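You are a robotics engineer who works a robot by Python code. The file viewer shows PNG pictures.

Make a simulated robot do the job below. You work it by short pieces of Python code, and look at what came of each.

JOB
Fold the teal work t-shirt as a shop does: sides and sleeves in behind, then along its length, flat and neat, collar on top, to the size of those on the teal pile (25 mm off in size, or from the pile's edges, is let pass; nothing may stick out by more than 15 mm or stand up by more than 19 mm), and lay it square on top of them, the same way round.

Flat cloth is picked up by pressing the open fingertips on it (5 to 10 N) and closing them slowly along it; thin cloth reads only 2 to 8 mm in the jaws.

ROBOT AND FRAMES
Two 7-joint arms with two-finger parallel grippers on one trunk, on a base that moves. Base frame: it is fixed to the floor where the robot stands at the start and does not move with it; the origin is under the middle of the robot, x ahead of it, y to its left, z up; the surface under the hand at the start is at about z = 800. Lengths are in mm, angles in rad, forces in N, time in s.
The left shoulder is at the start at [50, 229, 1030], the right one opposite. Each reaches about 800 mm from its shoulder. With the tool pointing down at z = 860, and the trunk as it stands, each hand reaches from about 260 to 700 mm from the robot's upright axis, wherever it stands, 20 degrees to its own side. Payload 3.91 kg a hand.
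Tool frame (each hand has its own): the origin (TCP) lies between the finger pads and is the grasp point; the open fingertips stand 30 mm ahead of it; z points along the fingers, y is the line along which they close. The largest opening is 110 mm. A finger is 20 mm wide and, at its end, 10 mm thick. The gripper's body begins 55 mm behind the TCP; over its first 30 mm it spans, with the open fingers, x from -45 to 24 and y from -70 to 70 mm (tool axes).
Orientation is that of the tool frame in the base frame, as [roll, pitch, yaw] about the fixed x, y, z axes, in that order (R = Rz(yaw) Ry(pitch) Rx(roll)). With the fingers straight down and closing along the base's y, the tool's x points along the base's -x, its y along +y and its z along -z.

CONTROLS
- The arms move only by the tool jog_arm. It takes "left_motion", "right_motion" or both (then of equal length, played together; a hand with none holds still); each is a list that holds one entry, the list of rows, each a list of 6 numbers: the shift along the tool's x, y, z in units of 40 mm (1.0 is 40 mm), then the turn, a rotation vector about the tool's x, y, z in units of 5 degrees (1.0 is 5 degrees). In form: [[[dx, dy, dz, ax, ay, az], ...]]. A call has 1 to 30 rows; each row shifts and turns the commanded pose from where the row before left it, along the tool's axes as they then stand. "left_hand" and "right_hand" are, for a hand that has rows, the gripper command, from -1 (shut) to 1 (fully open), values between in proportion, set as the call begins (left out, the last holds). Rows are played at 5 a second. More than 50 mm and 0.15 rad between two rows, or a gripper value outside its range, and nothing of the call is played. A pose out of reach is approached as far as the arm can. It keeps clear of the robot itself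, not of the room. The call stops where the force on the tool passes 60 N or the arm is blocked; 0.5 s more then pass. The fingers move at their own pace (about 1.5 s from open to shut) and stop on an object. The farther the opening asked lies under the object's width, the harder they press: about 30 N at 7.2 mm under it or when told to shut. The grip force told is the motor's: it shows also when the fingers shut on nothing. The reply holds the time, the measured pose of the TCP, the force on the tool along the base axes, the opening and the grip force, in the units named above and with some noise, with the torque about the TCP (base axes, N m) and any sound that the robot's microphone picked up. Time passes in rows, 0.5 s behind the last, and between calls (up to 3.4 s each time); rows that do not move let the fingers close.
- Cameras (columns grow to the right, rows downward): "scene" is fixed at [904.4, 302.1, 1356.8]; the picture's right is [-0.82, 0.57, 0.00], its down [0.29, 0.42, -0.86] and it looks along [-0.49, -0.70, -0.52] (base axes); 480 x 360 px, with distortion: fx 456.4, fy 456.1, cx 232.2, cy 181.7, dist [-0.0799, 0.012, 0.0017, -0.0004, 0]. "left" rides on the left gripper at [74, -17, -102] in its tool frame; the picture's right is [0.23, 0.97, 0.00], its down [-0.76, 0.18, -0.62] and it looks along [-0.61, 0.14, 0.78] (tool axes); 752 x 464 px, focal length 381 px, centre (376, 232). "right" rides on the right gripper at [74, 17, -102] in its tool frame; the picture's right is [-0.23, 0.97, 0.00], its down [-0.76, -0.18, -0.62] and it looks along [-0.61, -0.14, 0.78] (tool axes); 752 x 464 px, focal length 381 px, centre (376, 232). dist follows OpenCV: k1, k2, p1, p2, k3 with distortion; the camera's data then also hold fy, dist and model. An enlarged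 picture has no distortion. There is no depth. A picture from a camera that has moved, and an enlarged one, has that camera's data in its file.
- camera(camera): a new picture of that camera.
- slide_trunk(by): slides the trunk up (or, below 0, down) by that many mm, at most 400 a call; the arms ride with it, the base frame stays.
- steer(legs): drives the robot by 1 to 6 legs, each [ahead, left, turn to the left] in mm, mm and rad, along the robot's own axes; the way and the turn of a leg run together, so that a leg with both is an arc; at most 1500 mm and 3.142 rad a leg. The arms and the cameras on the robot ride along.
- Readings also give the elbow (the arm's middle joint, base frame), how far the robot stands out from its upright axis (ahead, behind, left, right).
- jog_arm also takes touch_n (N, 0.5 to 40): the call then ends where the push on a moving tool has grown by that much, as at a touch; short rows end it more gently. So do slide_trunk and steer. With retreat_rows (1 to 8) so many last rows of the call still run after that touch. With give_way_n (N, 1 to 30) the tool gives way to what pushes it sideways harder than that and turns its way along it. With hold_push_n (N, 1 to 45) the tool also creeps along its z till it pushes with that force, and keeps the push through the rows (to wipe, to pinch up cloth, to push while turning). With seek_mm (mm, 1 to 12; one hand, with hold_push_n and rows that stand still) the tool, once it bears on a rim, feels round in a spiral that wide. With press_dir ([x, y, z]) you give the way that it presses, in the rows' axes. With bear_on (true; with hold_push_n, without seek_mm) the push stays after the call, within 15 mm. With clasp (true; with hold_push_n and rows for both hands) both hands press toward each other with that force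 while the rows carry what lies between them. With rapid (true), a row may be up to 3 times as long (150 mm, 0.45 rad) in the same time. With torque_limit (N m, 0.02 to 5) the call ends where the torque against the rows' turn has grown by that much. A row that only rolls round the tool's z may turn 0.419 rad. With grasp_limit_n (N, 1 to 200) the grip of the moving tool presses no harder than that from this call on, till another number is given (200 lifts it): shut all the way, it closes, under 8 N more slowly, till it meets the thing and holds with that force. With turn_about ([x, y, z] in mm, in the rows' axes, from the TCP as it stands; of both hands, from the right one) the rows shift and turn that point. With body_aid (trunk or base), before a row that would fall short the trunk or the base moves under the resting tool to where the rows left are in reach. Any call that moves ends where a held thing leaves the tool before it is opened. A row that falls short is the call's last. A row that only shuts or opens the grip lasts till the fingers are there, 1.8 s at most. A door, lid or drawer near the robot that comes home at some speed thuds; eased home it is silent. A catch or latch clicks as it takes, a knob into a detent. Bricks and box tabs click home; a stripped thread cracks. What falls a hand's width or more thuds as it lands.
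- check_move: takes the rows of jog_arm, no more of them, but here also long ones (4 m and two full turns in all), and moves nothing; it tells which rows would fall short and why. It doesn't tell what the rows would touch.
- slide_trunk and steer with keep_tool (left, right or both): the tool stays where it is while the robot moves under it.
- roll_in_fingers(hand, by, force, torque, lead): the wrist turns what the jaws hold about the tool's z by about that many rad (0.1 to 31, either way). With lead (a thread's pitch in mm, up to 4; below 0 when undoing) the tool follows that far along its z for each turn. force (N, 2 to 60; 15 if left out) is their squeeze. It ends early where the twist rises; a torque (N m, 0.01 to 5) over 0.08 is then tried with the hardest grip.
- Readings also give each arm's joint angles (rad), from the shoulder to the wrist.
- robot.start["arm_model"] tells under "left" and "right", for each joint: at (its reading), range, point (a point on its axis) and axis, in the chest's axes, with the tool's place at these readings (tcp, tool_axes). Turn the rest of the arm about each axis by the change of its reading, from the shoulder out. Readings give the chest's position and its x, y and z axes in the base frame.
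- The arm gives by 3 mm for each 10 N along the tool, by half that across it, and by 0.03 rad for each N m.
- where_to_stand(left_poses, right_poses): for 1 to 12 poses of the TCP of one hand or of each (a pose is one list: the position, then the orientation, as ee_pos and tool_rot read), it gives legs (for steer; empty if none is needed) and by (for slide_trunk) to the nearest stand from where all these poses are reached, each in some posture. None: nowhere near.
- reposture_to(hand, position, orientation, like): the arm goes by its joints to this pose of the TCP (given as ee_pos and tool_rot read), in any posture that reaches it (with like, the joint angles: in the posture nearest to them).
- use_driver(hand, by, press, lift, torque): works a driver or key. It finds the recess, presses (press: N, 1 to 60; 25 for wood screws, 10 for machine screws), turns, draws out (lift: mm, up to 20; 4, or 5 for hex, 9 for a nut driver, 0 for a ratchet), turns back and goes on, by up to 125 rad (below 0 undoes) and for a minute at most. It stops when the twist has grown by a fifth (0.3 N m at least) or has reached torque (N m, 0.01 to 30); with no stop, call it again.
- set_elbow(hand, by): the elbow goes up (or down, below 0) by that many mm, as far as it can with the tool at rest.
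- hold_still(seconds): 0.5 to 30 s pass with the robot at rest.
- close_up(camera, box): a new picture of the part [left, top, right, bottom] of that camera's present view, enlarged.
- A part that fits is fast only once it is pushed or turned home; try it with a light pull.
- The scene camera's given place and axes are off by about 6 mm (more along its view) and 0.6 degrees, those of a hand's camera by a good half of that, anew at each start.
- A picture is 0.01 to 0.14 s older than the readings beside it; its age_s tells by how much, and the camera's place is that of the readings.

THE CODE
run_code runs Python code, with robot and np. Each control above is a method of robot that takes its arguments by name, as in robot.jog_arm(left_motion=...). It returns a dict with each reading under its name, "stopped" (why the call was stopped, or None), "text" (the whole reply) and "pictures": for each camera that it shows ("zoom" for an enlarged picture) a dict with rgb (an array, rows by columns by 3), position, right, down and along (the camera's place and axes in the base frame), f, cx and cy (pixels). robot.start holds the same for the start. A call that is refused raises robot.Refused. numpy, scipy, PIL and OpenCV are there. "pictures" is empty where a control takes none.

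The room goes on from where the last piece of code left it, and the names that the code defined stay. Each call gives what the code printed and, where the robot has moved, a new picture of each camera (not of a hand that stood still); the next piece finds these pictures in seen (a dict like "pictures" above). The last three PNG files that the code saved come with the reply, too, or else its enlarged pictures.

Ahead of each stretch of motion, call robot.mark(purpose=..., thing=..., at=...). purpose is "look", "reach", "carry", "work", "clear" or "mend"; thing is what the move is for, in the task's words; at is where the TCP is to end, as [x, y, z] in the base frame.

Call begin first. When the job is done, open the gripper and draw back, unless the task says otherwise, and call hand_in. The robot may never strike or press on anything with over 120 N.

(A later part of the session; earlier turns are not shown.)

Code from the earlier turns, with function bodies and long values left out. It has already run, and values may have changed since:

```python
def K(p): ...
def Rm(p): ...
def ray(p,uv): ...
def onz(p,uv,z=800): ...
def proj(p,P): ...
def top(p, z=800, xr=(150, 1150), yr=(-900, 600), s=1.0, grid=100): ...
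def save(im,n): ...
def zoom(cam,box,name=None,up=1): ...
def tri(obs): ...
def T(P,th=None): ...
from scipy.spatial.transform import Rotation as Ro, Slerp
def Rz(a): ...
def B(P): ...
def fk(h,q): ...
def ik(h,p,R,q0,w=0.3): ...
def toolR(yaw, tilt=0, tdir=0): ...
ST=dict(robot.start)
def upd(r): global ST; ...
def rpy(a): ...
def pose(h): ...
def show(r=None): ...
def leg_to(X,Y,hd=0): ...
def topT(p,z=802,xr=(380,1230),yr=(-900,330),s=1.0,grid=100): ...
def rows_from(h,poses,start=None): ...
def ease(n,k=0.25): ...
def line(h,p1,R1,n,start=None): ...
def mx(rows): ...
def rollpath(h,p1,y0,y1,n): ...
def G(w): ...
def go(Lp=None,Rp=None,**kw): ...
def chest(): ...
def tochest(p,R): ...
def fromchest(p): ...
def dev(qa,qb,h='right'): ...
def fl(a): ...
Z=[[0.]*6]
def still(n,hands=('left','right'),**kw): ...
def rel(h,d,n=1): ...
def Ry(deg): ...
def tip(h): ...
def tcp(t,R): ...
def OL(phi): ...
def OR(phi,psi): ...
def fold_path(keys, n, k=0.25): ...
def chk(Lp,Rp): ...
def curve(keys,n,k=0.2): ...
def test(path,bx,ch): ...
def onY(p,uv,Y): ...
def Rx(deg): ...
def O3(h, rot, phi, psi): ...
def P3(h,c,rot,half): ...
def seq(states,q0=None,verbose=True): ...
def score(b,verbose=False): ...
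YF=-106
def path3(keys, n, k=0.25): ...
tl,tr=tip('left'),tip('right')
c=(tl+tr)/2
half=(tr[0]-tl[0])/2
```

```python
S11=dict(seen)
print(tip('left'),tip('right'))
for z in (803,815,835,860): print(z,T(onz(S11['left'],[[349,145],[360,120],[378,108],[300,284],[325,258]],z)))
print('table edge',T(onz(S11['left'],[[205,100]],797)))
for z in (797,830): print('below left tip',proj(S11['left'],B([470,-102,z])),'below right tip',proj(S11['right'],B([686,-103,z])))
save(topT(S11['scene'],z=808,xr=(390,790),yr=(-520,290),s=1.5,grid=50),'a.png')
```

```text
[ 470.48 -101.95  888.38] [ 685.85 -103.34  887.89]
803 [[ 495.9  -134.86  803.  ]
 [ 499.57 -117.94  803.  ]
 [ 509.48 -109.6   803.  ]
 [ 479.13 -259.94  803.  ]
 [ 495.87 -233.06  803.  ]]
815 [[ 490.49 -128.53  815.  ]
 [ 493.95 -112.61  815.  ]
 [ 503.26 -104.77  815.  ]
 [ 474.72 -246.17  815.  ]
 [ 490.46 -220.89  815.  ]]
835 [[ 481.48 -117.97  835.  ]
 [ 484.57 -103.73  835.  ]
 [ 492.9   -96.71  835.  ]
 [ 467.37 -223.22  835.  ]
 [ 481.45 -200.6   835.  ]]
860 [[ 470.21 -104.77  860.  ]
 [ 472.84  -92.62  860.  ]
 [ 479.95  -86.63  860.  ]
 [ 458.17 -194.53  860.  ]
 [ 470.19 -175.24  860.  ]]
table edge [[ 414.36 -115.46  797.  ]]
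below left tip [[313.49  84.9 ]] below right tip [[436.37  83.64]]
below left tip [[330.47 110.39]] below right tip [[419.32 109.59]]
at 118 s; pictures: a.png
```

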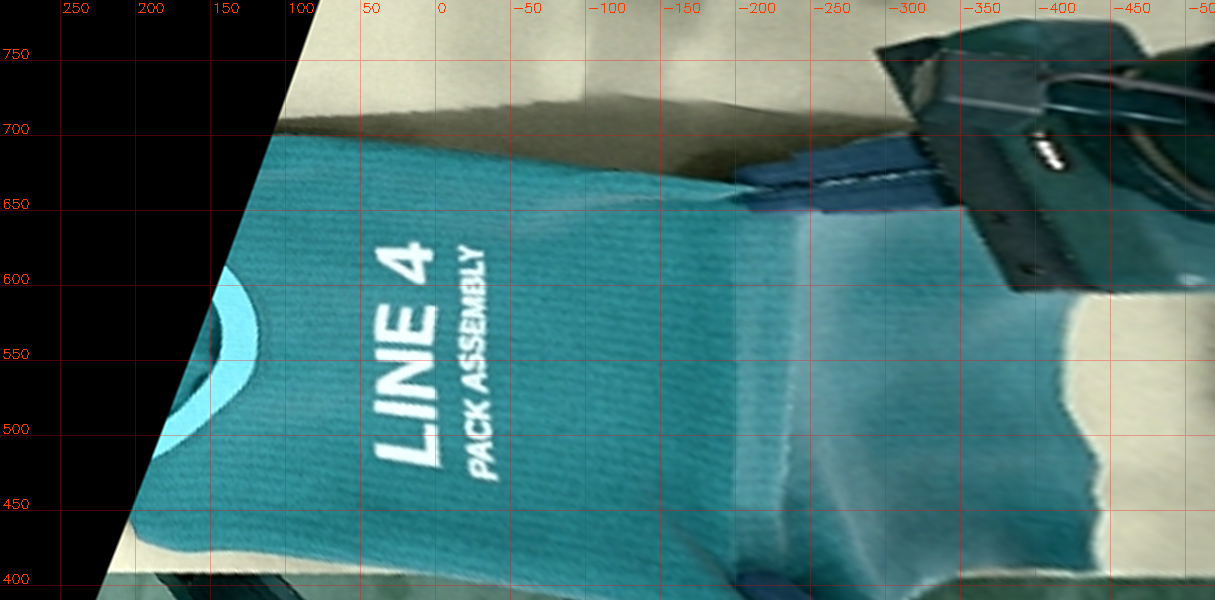

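```python
robot.mark(purpose='work',thing='teal work t-shirt: fold along its length',at=fl(B([462,-92,1065])))
tl,tr=tip('left'),tip('right');c=(tl+tr)/2;half=(tr[0]-tl[0])/2;print(c,half)
pp=path3([[*c,90,half,0,22],[578,-98,960,90,half+1,0,24],[578,-92,1035,90,half+1,2,26]],10)
chk(*pp);go(*pp)
```

```text
[ 578.16 -102.65  888.14] 107.6852025174606
(np.float64(17.9), np.float64(0.013)) (np.float64(17.9), np.float64(0.013))
every row is in reach
t 120.3 stopped None base [ 161.38 -281.93] 39.9 chest z 1252.3 out [660.0, 300.0, 350.0, 450.0]
left [ 456.28  -93.81 1061.4 ] x [-0.    1.    0.04] z [ 0.43  0.03 -0.9 ] F [1.16 0.3  0.  ] M [0.02 0.14 0.  ] w 4.1 gf 29.8 q [ 1.54  0.28 -1.61  2.16 -2.06  1.41  2.79]
right [ 699.89  -93.19 1061.8 ] x [0.   1.   0.04] z [-0.44  0.04 -0.9 ] F [-1.11 -0.08  0.  ] M [-0.02 -0.1  -0.03] w 2.6 gf 29.8 q [ 1.46  0.57 -1.43  1.07 -1.25  1.73 -0.35]
at 120 s; pictures: scene, right, left
```

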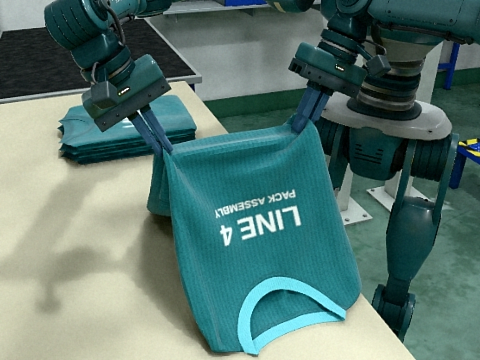

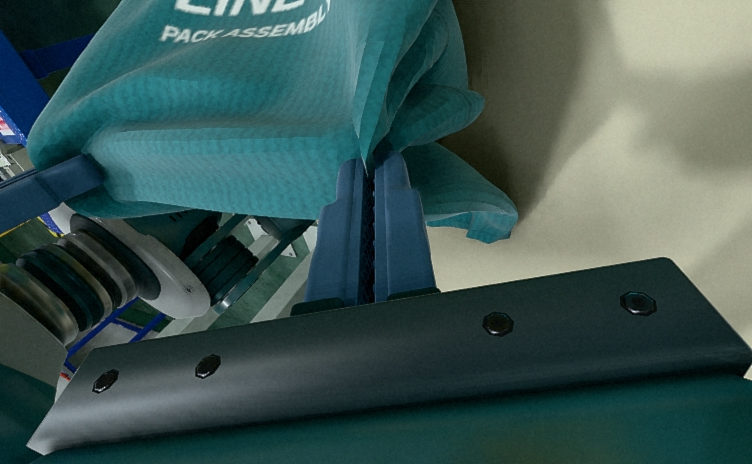

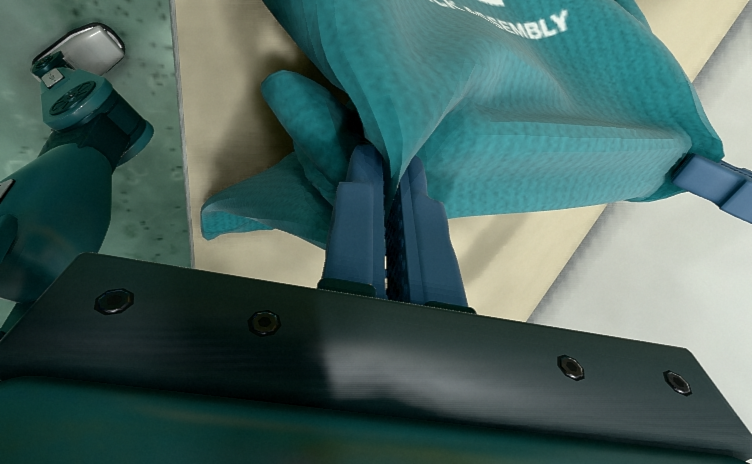

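```python
S12=dict(seen)
def onS(p,uv,c,r):
    v=T(ray(p,uv))[0];o=T(np.array(p['position'],float));d=o-c;b=v@d;q=b*b-(d@d-r*r)
    return o+v*(-b+np.sqrt(max(q,0)))
tl,tr=tip('left'),tip('right');print(tl,tr)
for r_ in (90,110,130): print(r_,onS(S12['left'],[[265,85]],tl,r_),onS(S12['right'],[[484,100]],tr,r_))
print(T(onz(S12['left'],[[203,225]],805)),T(onz(S12['right'],[[515,215]],805)))
zoom('left',[180,0,460,280],'a.png',1.5)
zoom('right',[300,0,560,260],'b.png',1.5)
zoom('scene',[120,110,380,360],'c.png',2)
```

```text
[ 469.24  -92.81 1034.36] [ 686.8   -92.11 1034.83]
90 [446.8  -89.98 947.25] [707.45 -96.57 947.34]
110 [452.08 -97.12 925.79] [ 702.06 -104.25  926.57]
130 [ 457.1  -103.91  905.4 ] [ 696.9  -111.6   906.69]
[[ 424.65 -284.91  805.  ]] [[ 697.26 -274.13  805.  ]]
at 122 s; pictures: a.png, b.png, c.png
```

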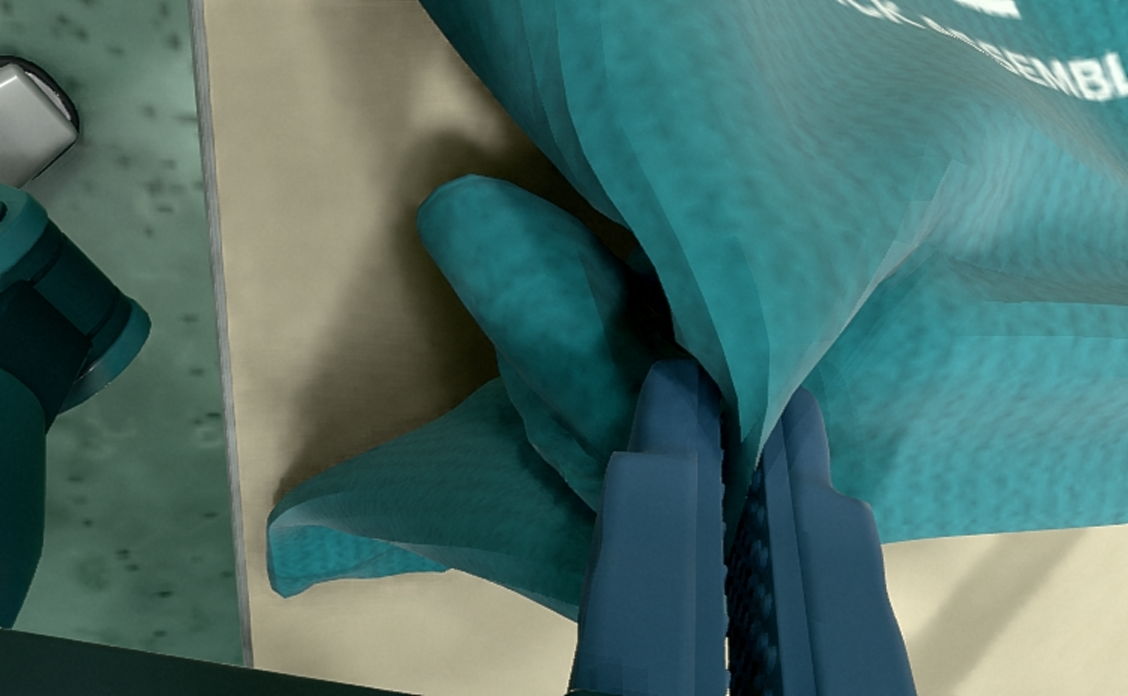

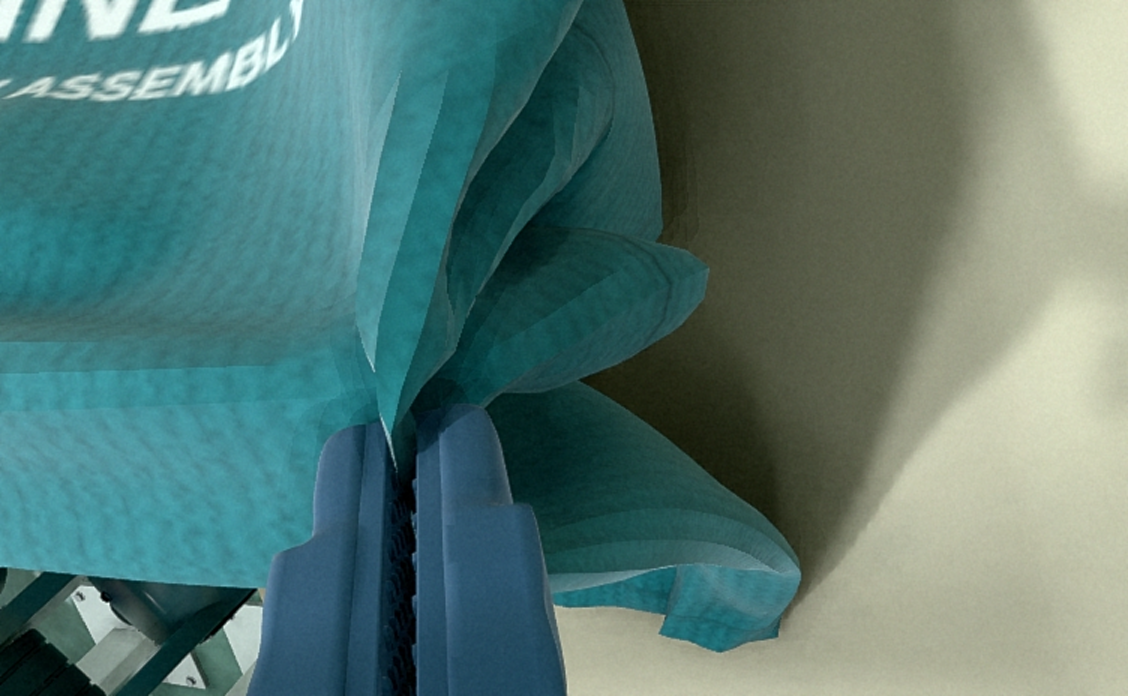

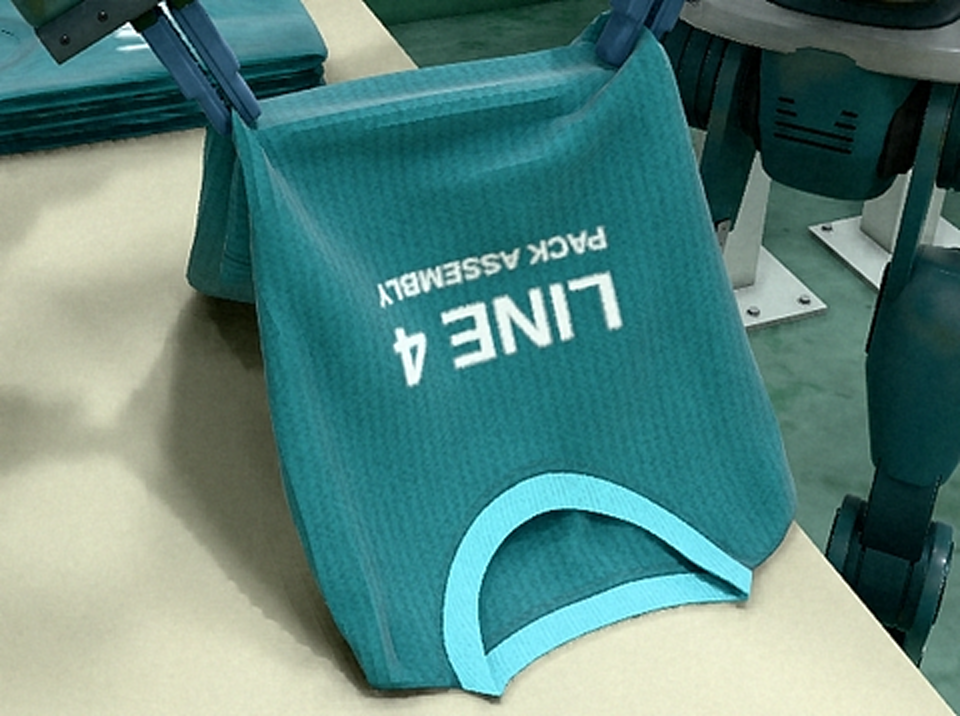

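```python
robot.mark(purpose='work',thing='teal work t-shirt: fold along its length',at=fl(B([462,-92,1205])))
tl,tr=tip('left'),tip('right');c=(tl+tr)/2;half=(tr[0]-tl[0])/2;print(c,half)
pp=path3([[*c,90,half,2,26],[580,-88,1110,90,half+1,8,27],[584,-86,1180,90,half+1,14,28]],10)
chk(*pp);go(*pp)
```

```text
[ 578.02  -92.46 1034.59] 108.7808604122601
(np.float64(17.6), np.float64(0.027)) (np.float64(17.7), np.float64(0.027))
every row is in reach
t 124.5 stopped None base [ 161.4  -282.02] 39.9 chest z 1250.5 out [650.0, 300.0, 330.0, 460.0]
left [ 459.25  -92.52 1206.4 ] x [-0.    0.97  0.25] z [ 0.47  0.22 -0.85] F [ 1.14 -0.01 -0.4 ] M [0.03 0.07 0.02] w 4.1 gf 29.6 q [ 1.86  0.18 -1.38  2.08 -1.75  1.68  2.7 ]
right [ 708.46  -91.99 1205.7 ] x [-0.    0.97  0.24] z [-0.47  0.21 -0.86] F [-1.48  0.13  0.3 ] M [-0.08 -0.09 -0.04] w 2.6 gf 30.7 q [ 1.65  0.6  -1.28  1.01 -1.12  1.87 -0.35]
at 125 s; pictures: scene, right, left
```

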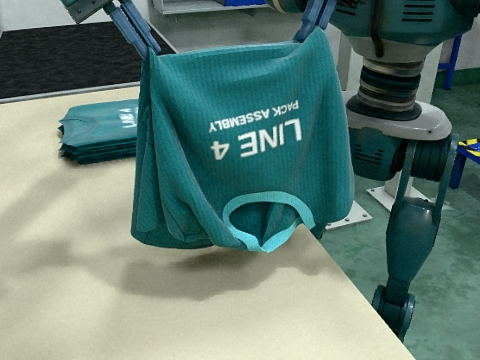

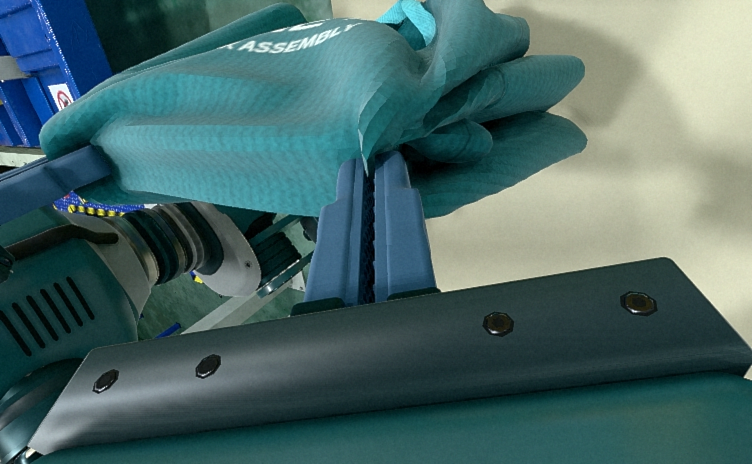

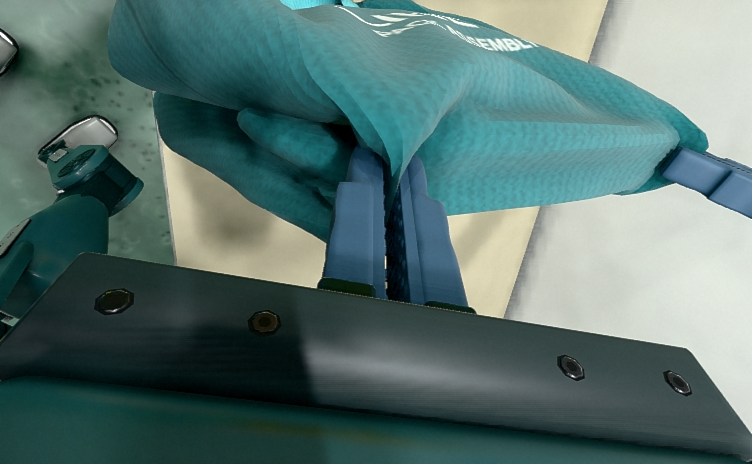

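```python
robot.mark(purpose='mend',thing='teal work t-shirt: lay it back on the table (the length fold sagged)',at=fl(B([390,-130,850])))
upd(robot.steer(legs=[leg_to(100,-110,0)]));show()
tl,tr=tip('left'),tip('right');c=(tl+tr)/2;d=tl-tr;half=np.linalg.norm(d)/2;rot=np.degrees(np.arctan2(d[1],d[0]))-90;print(c,half,rot)
p1=path3([[*c,rot,half,14,28],[680,-232,1182,22,half,24,27],[775,-235,1165,0,half,32,25]],10)
p2=path3([[775,-235,1165,0,half,32,25],[735,-235,1140,0,half,31,25],[600,-235,1015,0,half,26,25],[470,-235,890,0,half,20,25],[385,-235,830,0,half,15,25]],20,0.12)
chk(p1[0]+p2[0],p1[1]+p2[1])
```

```text
t 127.0 stopped None base [  98.9  -109.92] 0.0 chest z 1250.6 out [650.0, 300.0, 330.0, 460.0]
left [ 450.98 -156.78 1205.4 ] x [0.62 0.75 0.24] z [ 0.5  -0.14 -0.85] F [ 0.93 -0.38 -0.3 ] M [-0.01  0.03  0.02] w 4.1 gf 30.3 q [ 1.86  0.19 -1.38  2.08 -1.76  1.68  2.7 ]
right [ 642.44 -316.17 1204.9 ] x [0.62 0.75 0.24] z [-0.23  0.46 -0.85] F [-0.95  0.89  0.  ] M [-0.05 -0.01  0.01] w 2.6 gf 30.0 q [ 1.65  0.6  -1.28  1.01 -1.12  1.87 -0.36]
[ 550.76 -231.56 1179.53] 110.30674105863632 50.16495822612751
(np.float64(39.8), np.float64(0.112)) (np.float64(28.1), np.float64(0.122))
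every row is in reach
at 127 s; pictures: scene, right, left
```

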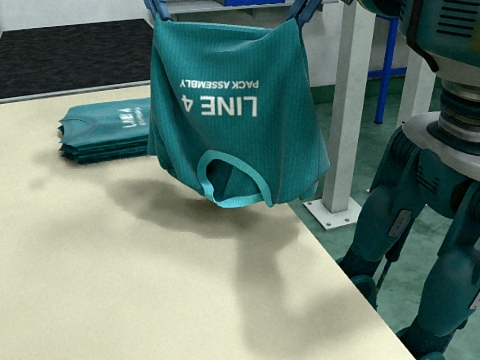

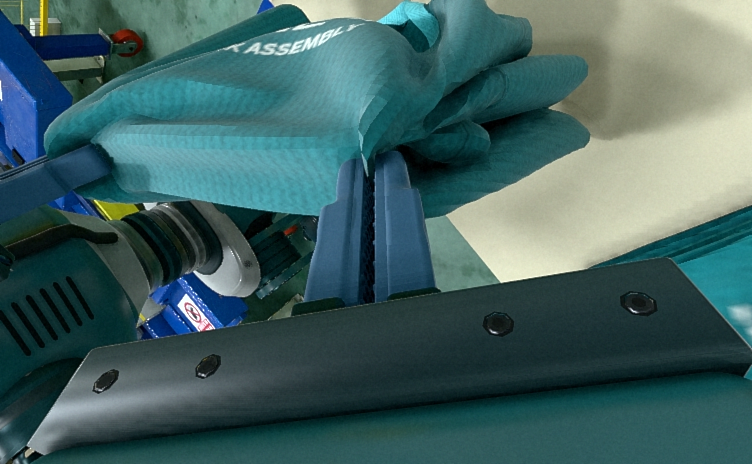

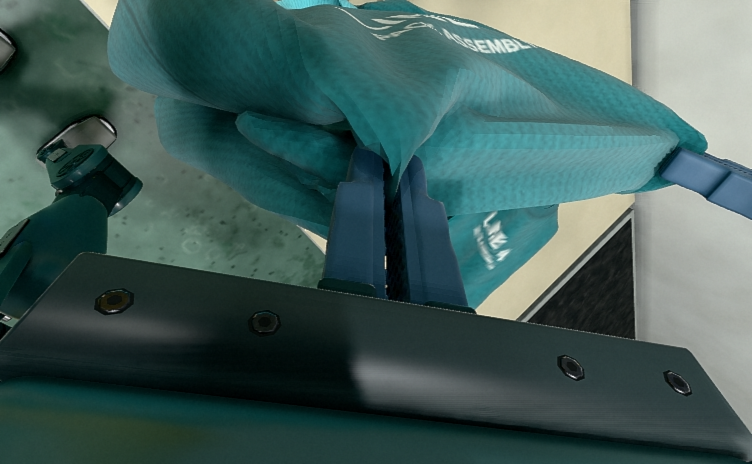

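```python
go(p1[0]+p2[0],p1[1]+p2[1])
```

```text
t 135.9 stopped None base [  98.85 -109.73] 0.0 chest z 1250.1 out [350.0, 300.0, 440.0, 600.0]
left [ 377.78 -112.2   856.  ] x [0.97 0.   0.26] z [ 0.24 -0.42 -0.88] F [ 1.05 -0.86  0.4 ] M [ 0.04 -0.04  0.01] w 3.9 gf 29.8 q [ 0.91  0.55 -1.81  2.14 -2.72  1.05  1.78]
right [ 377.58 -357.78  856.  ] x [0.96 0.   0.27] z [ 0.24  0.42 -0.87] F [0.14 1.07 0.9 ] M [-0.05 -0.01 -0.01] w 2.6 gf 30.4 q [ 0.79  1.4  -1.7   2.22 -2.32  0.48  1.  ]
at 136 s; pictures: scene, right, left
```

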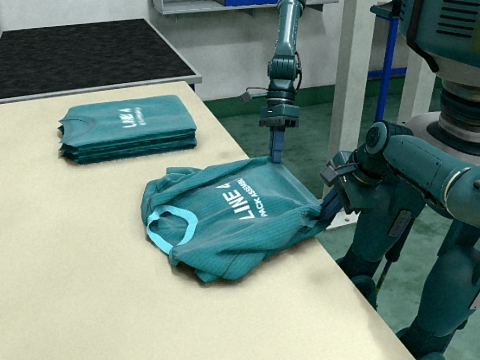

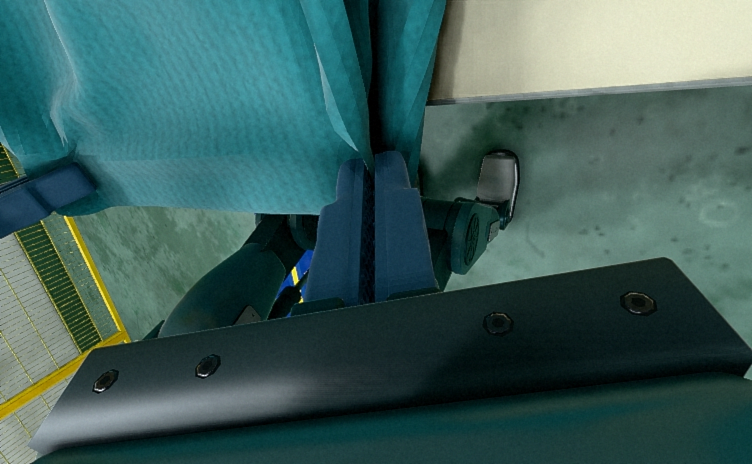

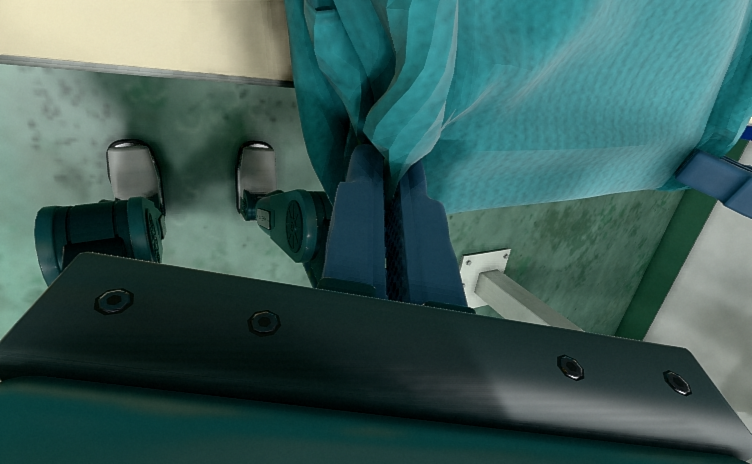

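```python
S13=dict(seen)
z13=zoom('scene',[125,145,335,300],'a.png',2)
z13b=zoom('scene',[130,195,260,295],'b.png',2)
save(topT(z13,z=820,xr=(350,800),yr=(-480,20),s=2,grid=50),'c.png')
```

```text
at 136 s; pictures: a.png, b.png, c.png
```

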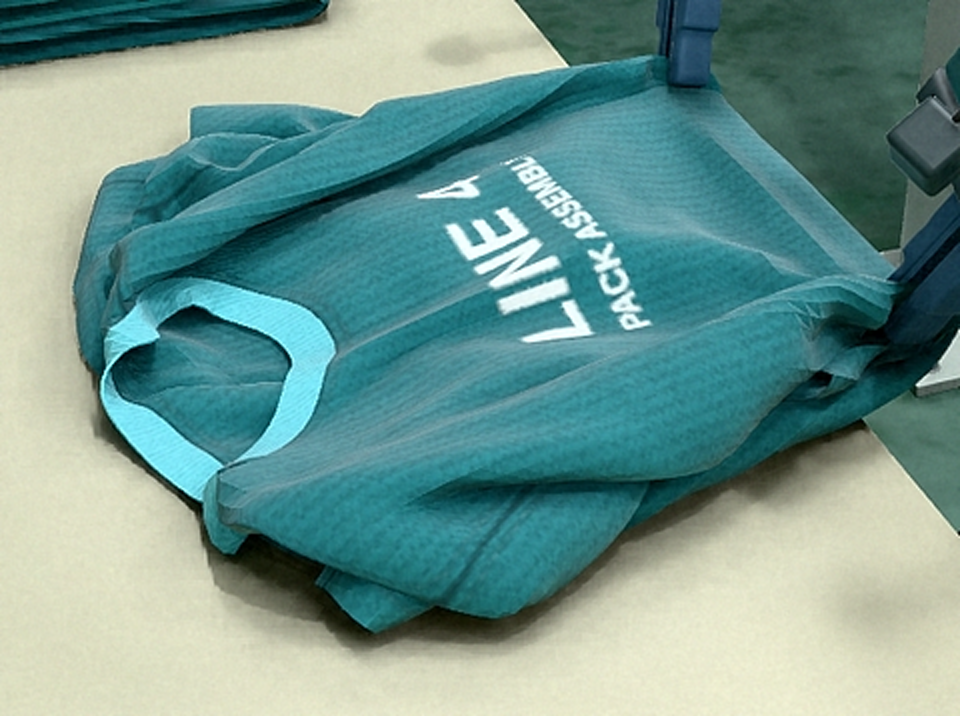

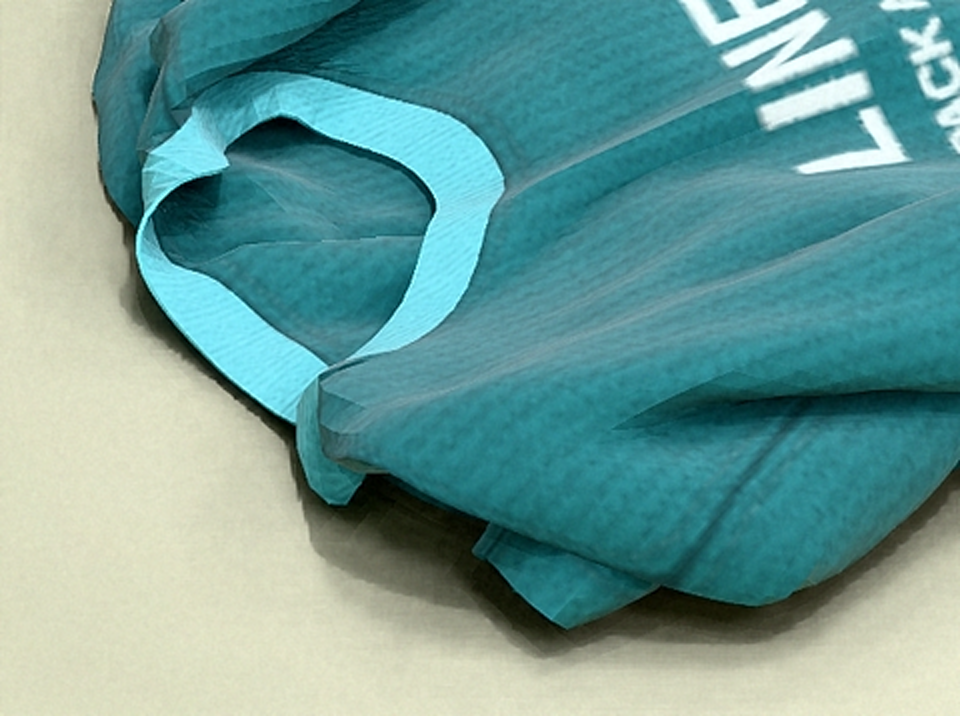

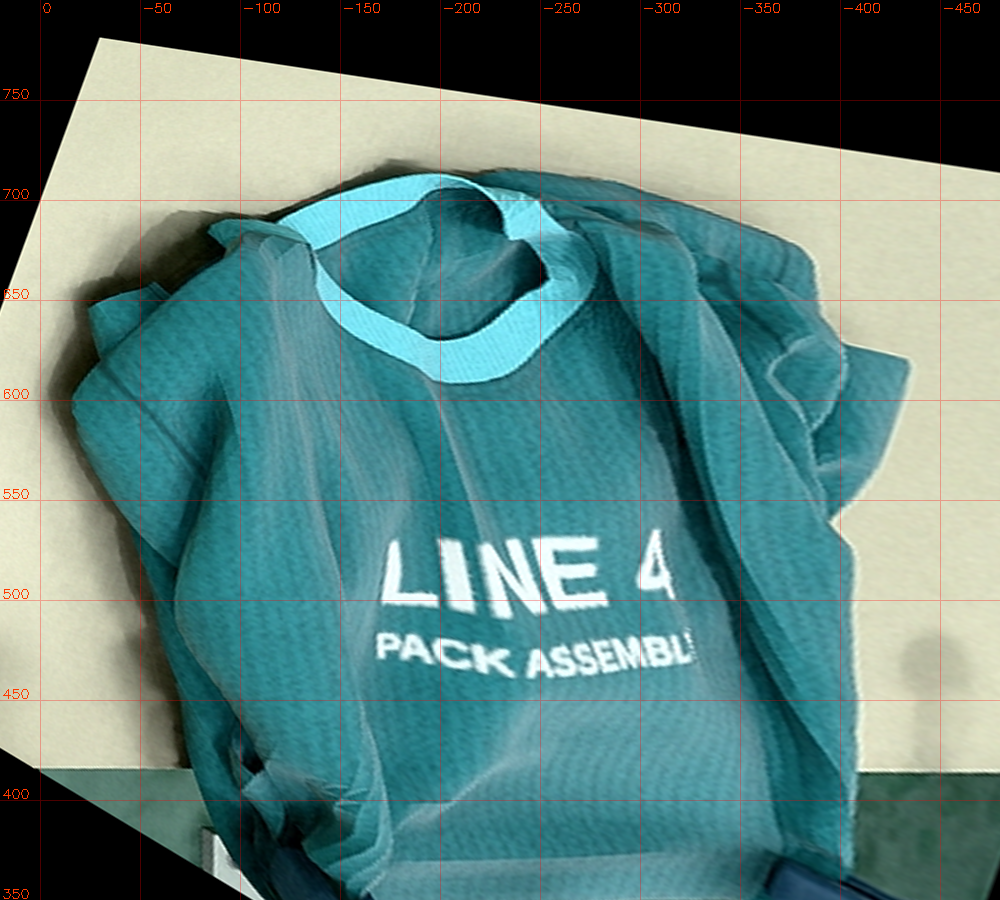

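```python
def chk2(Lp,Rp):
    a={}
    if Lp is not None: a['left_motion']=[rows_from('left',Lp)]
    if Rp is not None: a['right_motion']=[rows_from('right',Rp)]
    t=robot.check_move(**a)['text'];print([mx(v[0]) for v in a.values()],t);return t.startswith('every')
def spl(h,way,n,k=0.2):
    # smooth path from the present pose through (tip position, R) way points
    from scipy.interpolate import PchipInterpolator
    P=np.array([tip(h)]+[np.array(w[0],float) for w in way]);Rs=Ro.from_matrix([pose(h)[1]]+[w[1] for w in way])
    ang=np.r_[0,(Rs[1:]*Rs[:-1].inv()).magnitude()]
    d=np.cumsum(np.r_[0,np.hypot(np.linalg.norm(np.diff(P,axis=0),axis=1),250*ang[1:])+1e-3]);d/=d[-1]
    f=PchipInterpolator(d,P);sl=Slerp(d,Rs)
    return [tcp(f(s),sl(min(s,1)).as_matrix()) for s in ease(n,k)]
robot.mark(purpose='clear',thing='teal work t-shirt',at=fl(B([480,0,1000])))
still(2,left_hand=G(30),right_hand=G(40))
tl,tr=tip('left'),tip('right')
Lp=spl('left',[(tl+[-2,14,22],O3('left',0,14,23)),(tl+[10,40,80],O3('left',0,8,15)),([520,90,980],toolR(45))],12)
Rp=spl('right',[(tr+[-2,-14,22],O3('right',0,14,23)),(tr+[15,-15,80],O3('right',0,8,15)),([575,-110,940],toolR(30))],12)
if chk2(Lp,Rp):
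    go(Lp,Rp)
    robot.mark(purpose='reach',thing='teal work t-shirt, shoulder at the first fold line',at=fl(B([670,-90,860])))
    upd(robot.steer(legs=[[85.,0.,0.]]));show()
```

```text
t 137.0 stopped None base [  98.85 -109.73] 0.0 chest z 1250.1 out [350.0, 300.0, 440.0, 600.0]
left [ 377.97 -112.15  856.1 ] x [0.97 0.   0.26] z [ 0.24 -0.42 -0.87] F [-0.1   0.39  0.4 ] M [ 0.06 -0.    0.  ] w 29.9 gf 0.1 q [ 0.91  0.55 -1.81  2.14 -2.72  1.05  1.78]
right [ 377.92 -357.9   856.1 ] x [ 0.97 -0.    0.26] z [ 0.23  0.43 -0.87] F [-0.17 -0.15  1.1 ] M [-0.09  0.04 -0.02] w 40.5 gf 0.1 q [ 0.8   1.4  -1.7   2.21 -2.29  0.48  0.98]
[(np.float64(36.3), np.float64(0.112)), (np.float64(57.3), np.float64(0.101))] every row is in reach
Traceback (most recent call last):
  File "code65", line 21, in <module>
    go(Lp,Rp)
    ~~^^^^^^^
  File "code12", line 6, in go
    r=upd(robot.jog_arm(**a,**kw));show();return r
          ~~~~~~~~~~~~~^^^^^^^^^^
Refused: row 9 steps farther than a row can; nothing moved
at 137 s; pictures: scene, right, left
```

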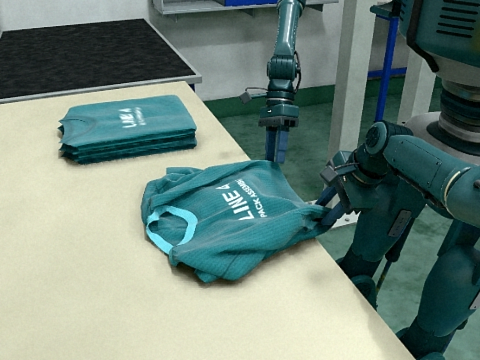

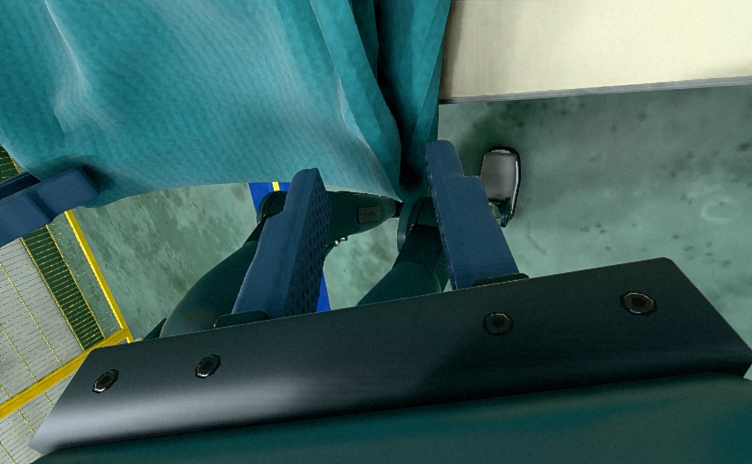

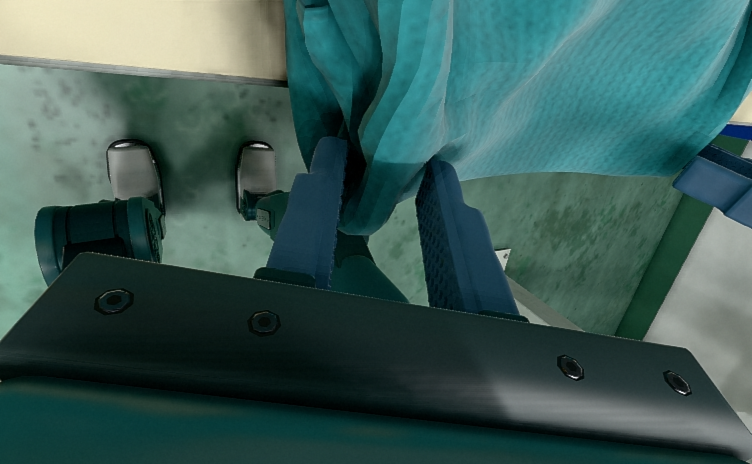

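```python
def chk2(Lp,Rp,rapid=False):
    a={}
    if Lp is not None: a['left_motion']=[rows_from('left',Lp)]
    if Rp is not None: a['right_motion']=[rows_from('right',Rp)]
    m=[tuple(map(float,mx(v[0]))) for v in a.values()]
    t=robot.check_move(**a)['text'];print(m,t)
    return t.startswith('every') and (rapid or all(x[0]<49.5 and x[1]<0.149 for x in m))
tl,tr=tip('left'),tip('right')
Lp=spl('left',[(tl+[-2,14,22],O3('left',0,14,23)),(tl+[10,40,80],O3('left',0,8,15)),([520,110,980],toolR(45))],16)
Rp=spl('right',[(tr+[-2,-14,22],O3('right',0,14,23)),(tr+[15,-15,80],O3('right',0,8,15)),([585,-95,930],toolR(30))],16)
if chk2(Lp,Rp):
    go(Lp,Rp)
    robot.mark(purpose='reach',thing='teal work t-shirt, shoulder at the first fold line',at=fl(B([670,-90,860])))
    upd(robot.steer(legs=[[85.,0.,0.]]));show()
```

```text
[(27.1, 0.083), (44.9, 0.078)] every row is in reach
t 140.7 stopped None base [  98.75 -109.75] 0.0 chest z 1249.7 out [590.0, 300.0, 530.0, 310.0]
left [ 520.46  110.46 1010.5 ] x [0.71 0.71 0.  ] z [-0.  0. -1.] F [-0.03  0.1   0.2 ] M [ 0.07 -0.01  0.01] w 29.9 gf 0.0 q [ 1.36  0.93 -1.48  1.95 -1.71  1.55  1.8 ]
right [585.27 -94.32 959.3 ] x [ 0.87  0.5  -0.  ] z [ 0.   -0.01 -1.  ] F [-0.29 -0.08  0.9 ] M [-0.03 -0.02 -0.02] w 40.5 gf 0.1 q [ 1.33  0.13 -1.55  1.29 -1.8   1.5   0.65]
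t 142.1 stopped None base [ 185.16 -113.8 ] 0.2 chest z 1249.8 out [590.0, 300.0, 530.0, 310.0]
left [ 607.25  110.54 1010.  ] x [0.71 0.7  0.  ] z [-0.  0. -1.] F [0.34 0.29 0.3 ] M [0.04 0.04 0.01] w 29.9 gf 0.2 q [ 1.36  0.93 -1.48  1.95 -1.71  1.55  1.8 ]
right [671.86 -94.29 958.9 ] x [ 0.87  0.5  -0.  ] z [ 0. -0. -1.] F [-0.29 -0.08  1.1 ] M [-0.02 -0.03 -0.02] w 40.5 gf 0.0 q [ 1.33  0.13 -1.55  1.3  -1.8   1.5   0.65]
at 142 s; pictures: scene, right, left
```

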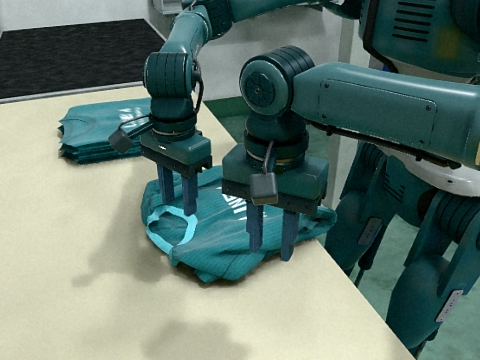

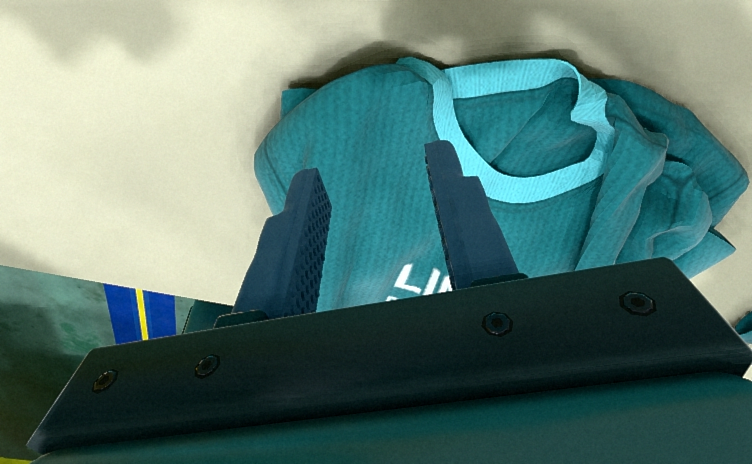

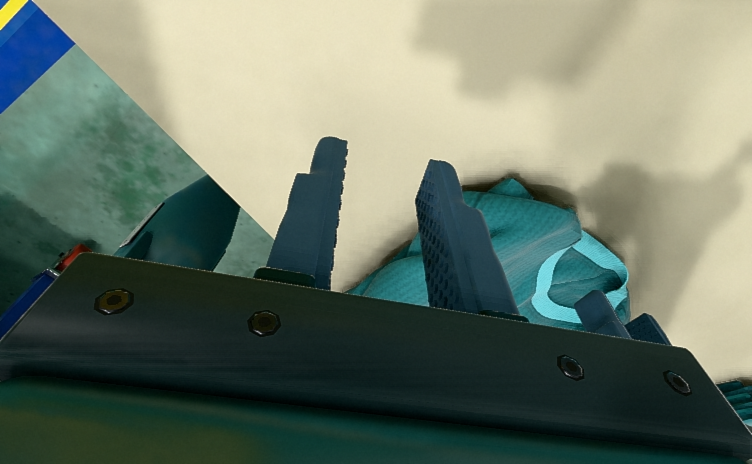

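```python
S14=dict(seen)
zr=zoom('right',[240,20,480,200],'a.png',1.5)
zl=zoom('left',[440,160,640,290],'b.png',1.5)
zs=zoom('scene',[150,215,240,290],'c.png',2)
```

```text
at 142 s; pictures: a.png, b.png, c.png
```

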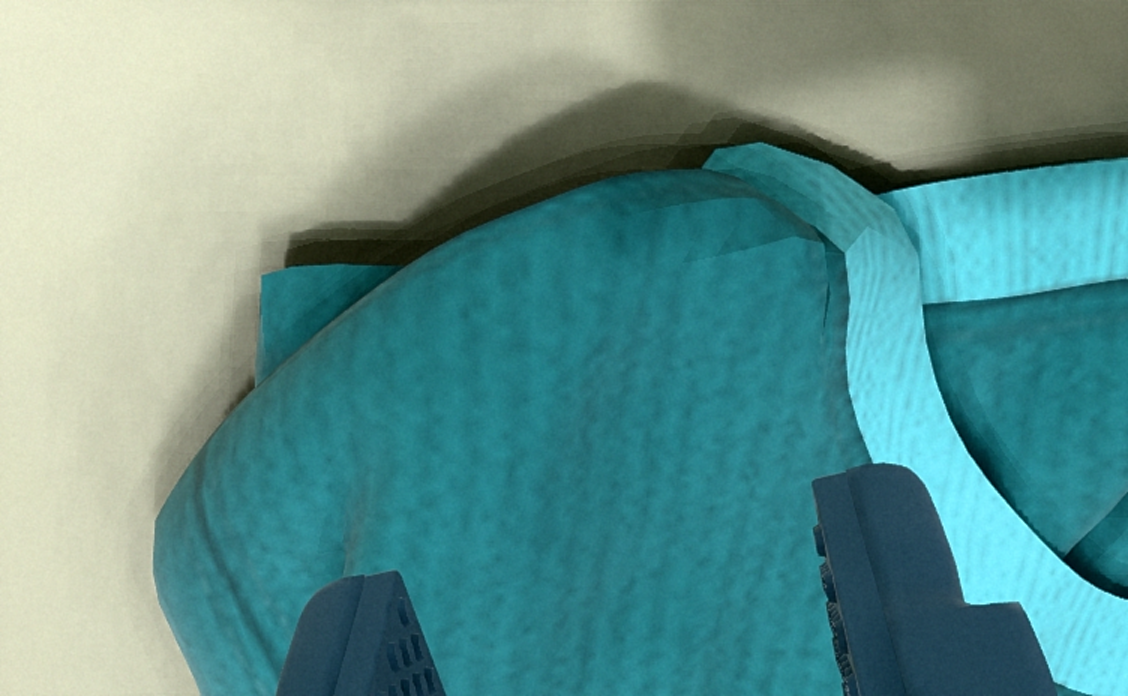

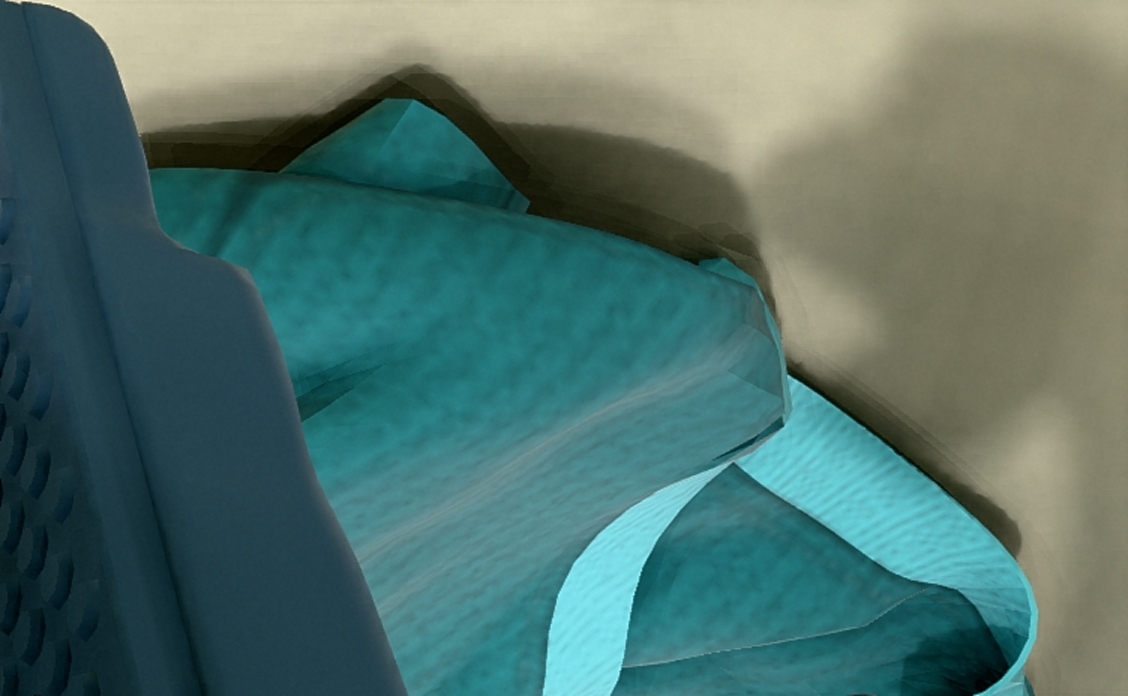

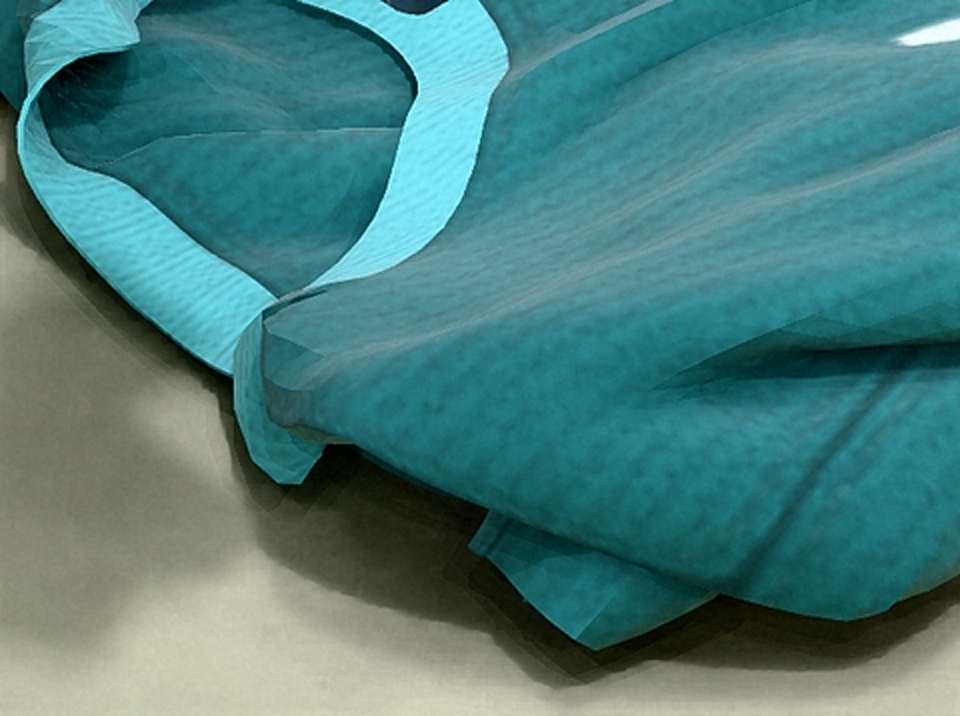

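```python
def t3(name,a,b,c):
    obs=[(p,(u[0]/s,u[1]/s)) for p,u,s in ((zr,a,1.5),(zl,b,1.5),(zs,c,2)) if u is not None]
    x,e=tri(obs);x2,e2=tri(obs[:2]);print(name,T(x),e,'hands only',T(x2),e2);return T(x2)
t3('hem corner',(262,275),(412,100),(597,648))
A_=t3('armhole',(197,455),(258,172),(738,592))
N_=t3('neck curl',(826,240),(783,425),(263,316))
t3('curl2',(755,197),(752,290),(272,420))
t3('collar tip',(715,150),(722,258),(290,484))
t3('crease dent',(345,555),(385,365),(650,390))
for z in (825,835,845): print(z,T(onz(zr,np.array([[400,270],[500,215],[600,180],[680,170]])/1.5,z)))
```

```text
hem corner [649.68 -36.25 812.09] [2.1, 8.3, 8.1] hands only [654.39 -37.39 817.35] [3.8, 3.8]
armhole [622.48 -30.9  821.74] [4.3, 8.4, 6.0] hands only [626.59 -31.76 826.92] [5.4, 5.4]
neck curl [ 685.91 -120.08  833.22] [1.5, 4.2, 5.1] hands only [ 688.43 -120.16  836.06] [1.5, 1.5]
curl2 [ 688.19 -108.36  816.1 ] [4.7, 8.0, 4.8] hands only [ 690.66 -108.9   816.96] [6.1, 6.1]
collar tip [ 688.12 -102.64  806.77] [2.2, 6.2, 6.4] hands only [ 691.27 -102.98  810.21] [3.1, 3.1]
crease dent [627.7  -59.26 848.18] [6.0, 8.1, 5.0] hands only [631.02 -59.66 853.08] [6.3, 6.3]
825 [[660.66 -60.62 825.  ]
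 [673.3  -73.75 825.  ]
 [682.64 -87.1  825.  ]
 [687.48 -98.31 825.  ]]
835 [[664.22 -61.1  835.  ]
 [676.32 -73.68 835.  ]
 [685.26 -86.46 835.  ]
 [689.9  -97.19 835.  ]]
845 [[667.77 -61.58 845.  ]
 [679.34 -73.6  845.  ]
 [687.89 -85.82 845.  ]
 [692.32 -96.08 845.  ]]
at 142 s; pictures: none, as the robot has not moved
```

```python
print(T(onz(zr,np.array([[197,455]])/1.5,825)))
Rp=spl('right',[([671,-88,824],toolR(27))],7)
if chk2(None,Rp): go(None,Rp,right_hand=G(38))
zoom('right',[240,60,520,280],'a.png',1.5)
zoom('scene',[150,215,240,290],'c.png',2)
```

```text
[[620.08 -33.51 825.  ]]
[(17.5, 0.008)] every row is in reach
t 143.8 stopped None base [ 185.67 -113.77] 0.2 chest z 1249.9 out [590.0, 300.0, 530.0, 300.0]
left [ 607.22  110.63 1010.3 ] x [0.71 0.71 0.  ] z [-0.  0. -1.] F [0.14 0.24 0.3 ] M [0.03 0.01 0.01] w 29.9 gf 0.0 q [ 1.36  0.93 -1.48  1.95 -1.71  1.55  1.8 ]
right [671.39 -88.11 854.2 ] x [ 0.89  0.45 -0.  ] z [-0. -0. -1.] F [-0.07 -0.12  1.5 ] M [-0.02  0.   -0.02] w 38.1 gf 0.0 q [ 1.17  0.05 -1.64  1.08 -1.9   1.32  0.62]
at 144 s; pictures: scene, right, a.png, c.png
```

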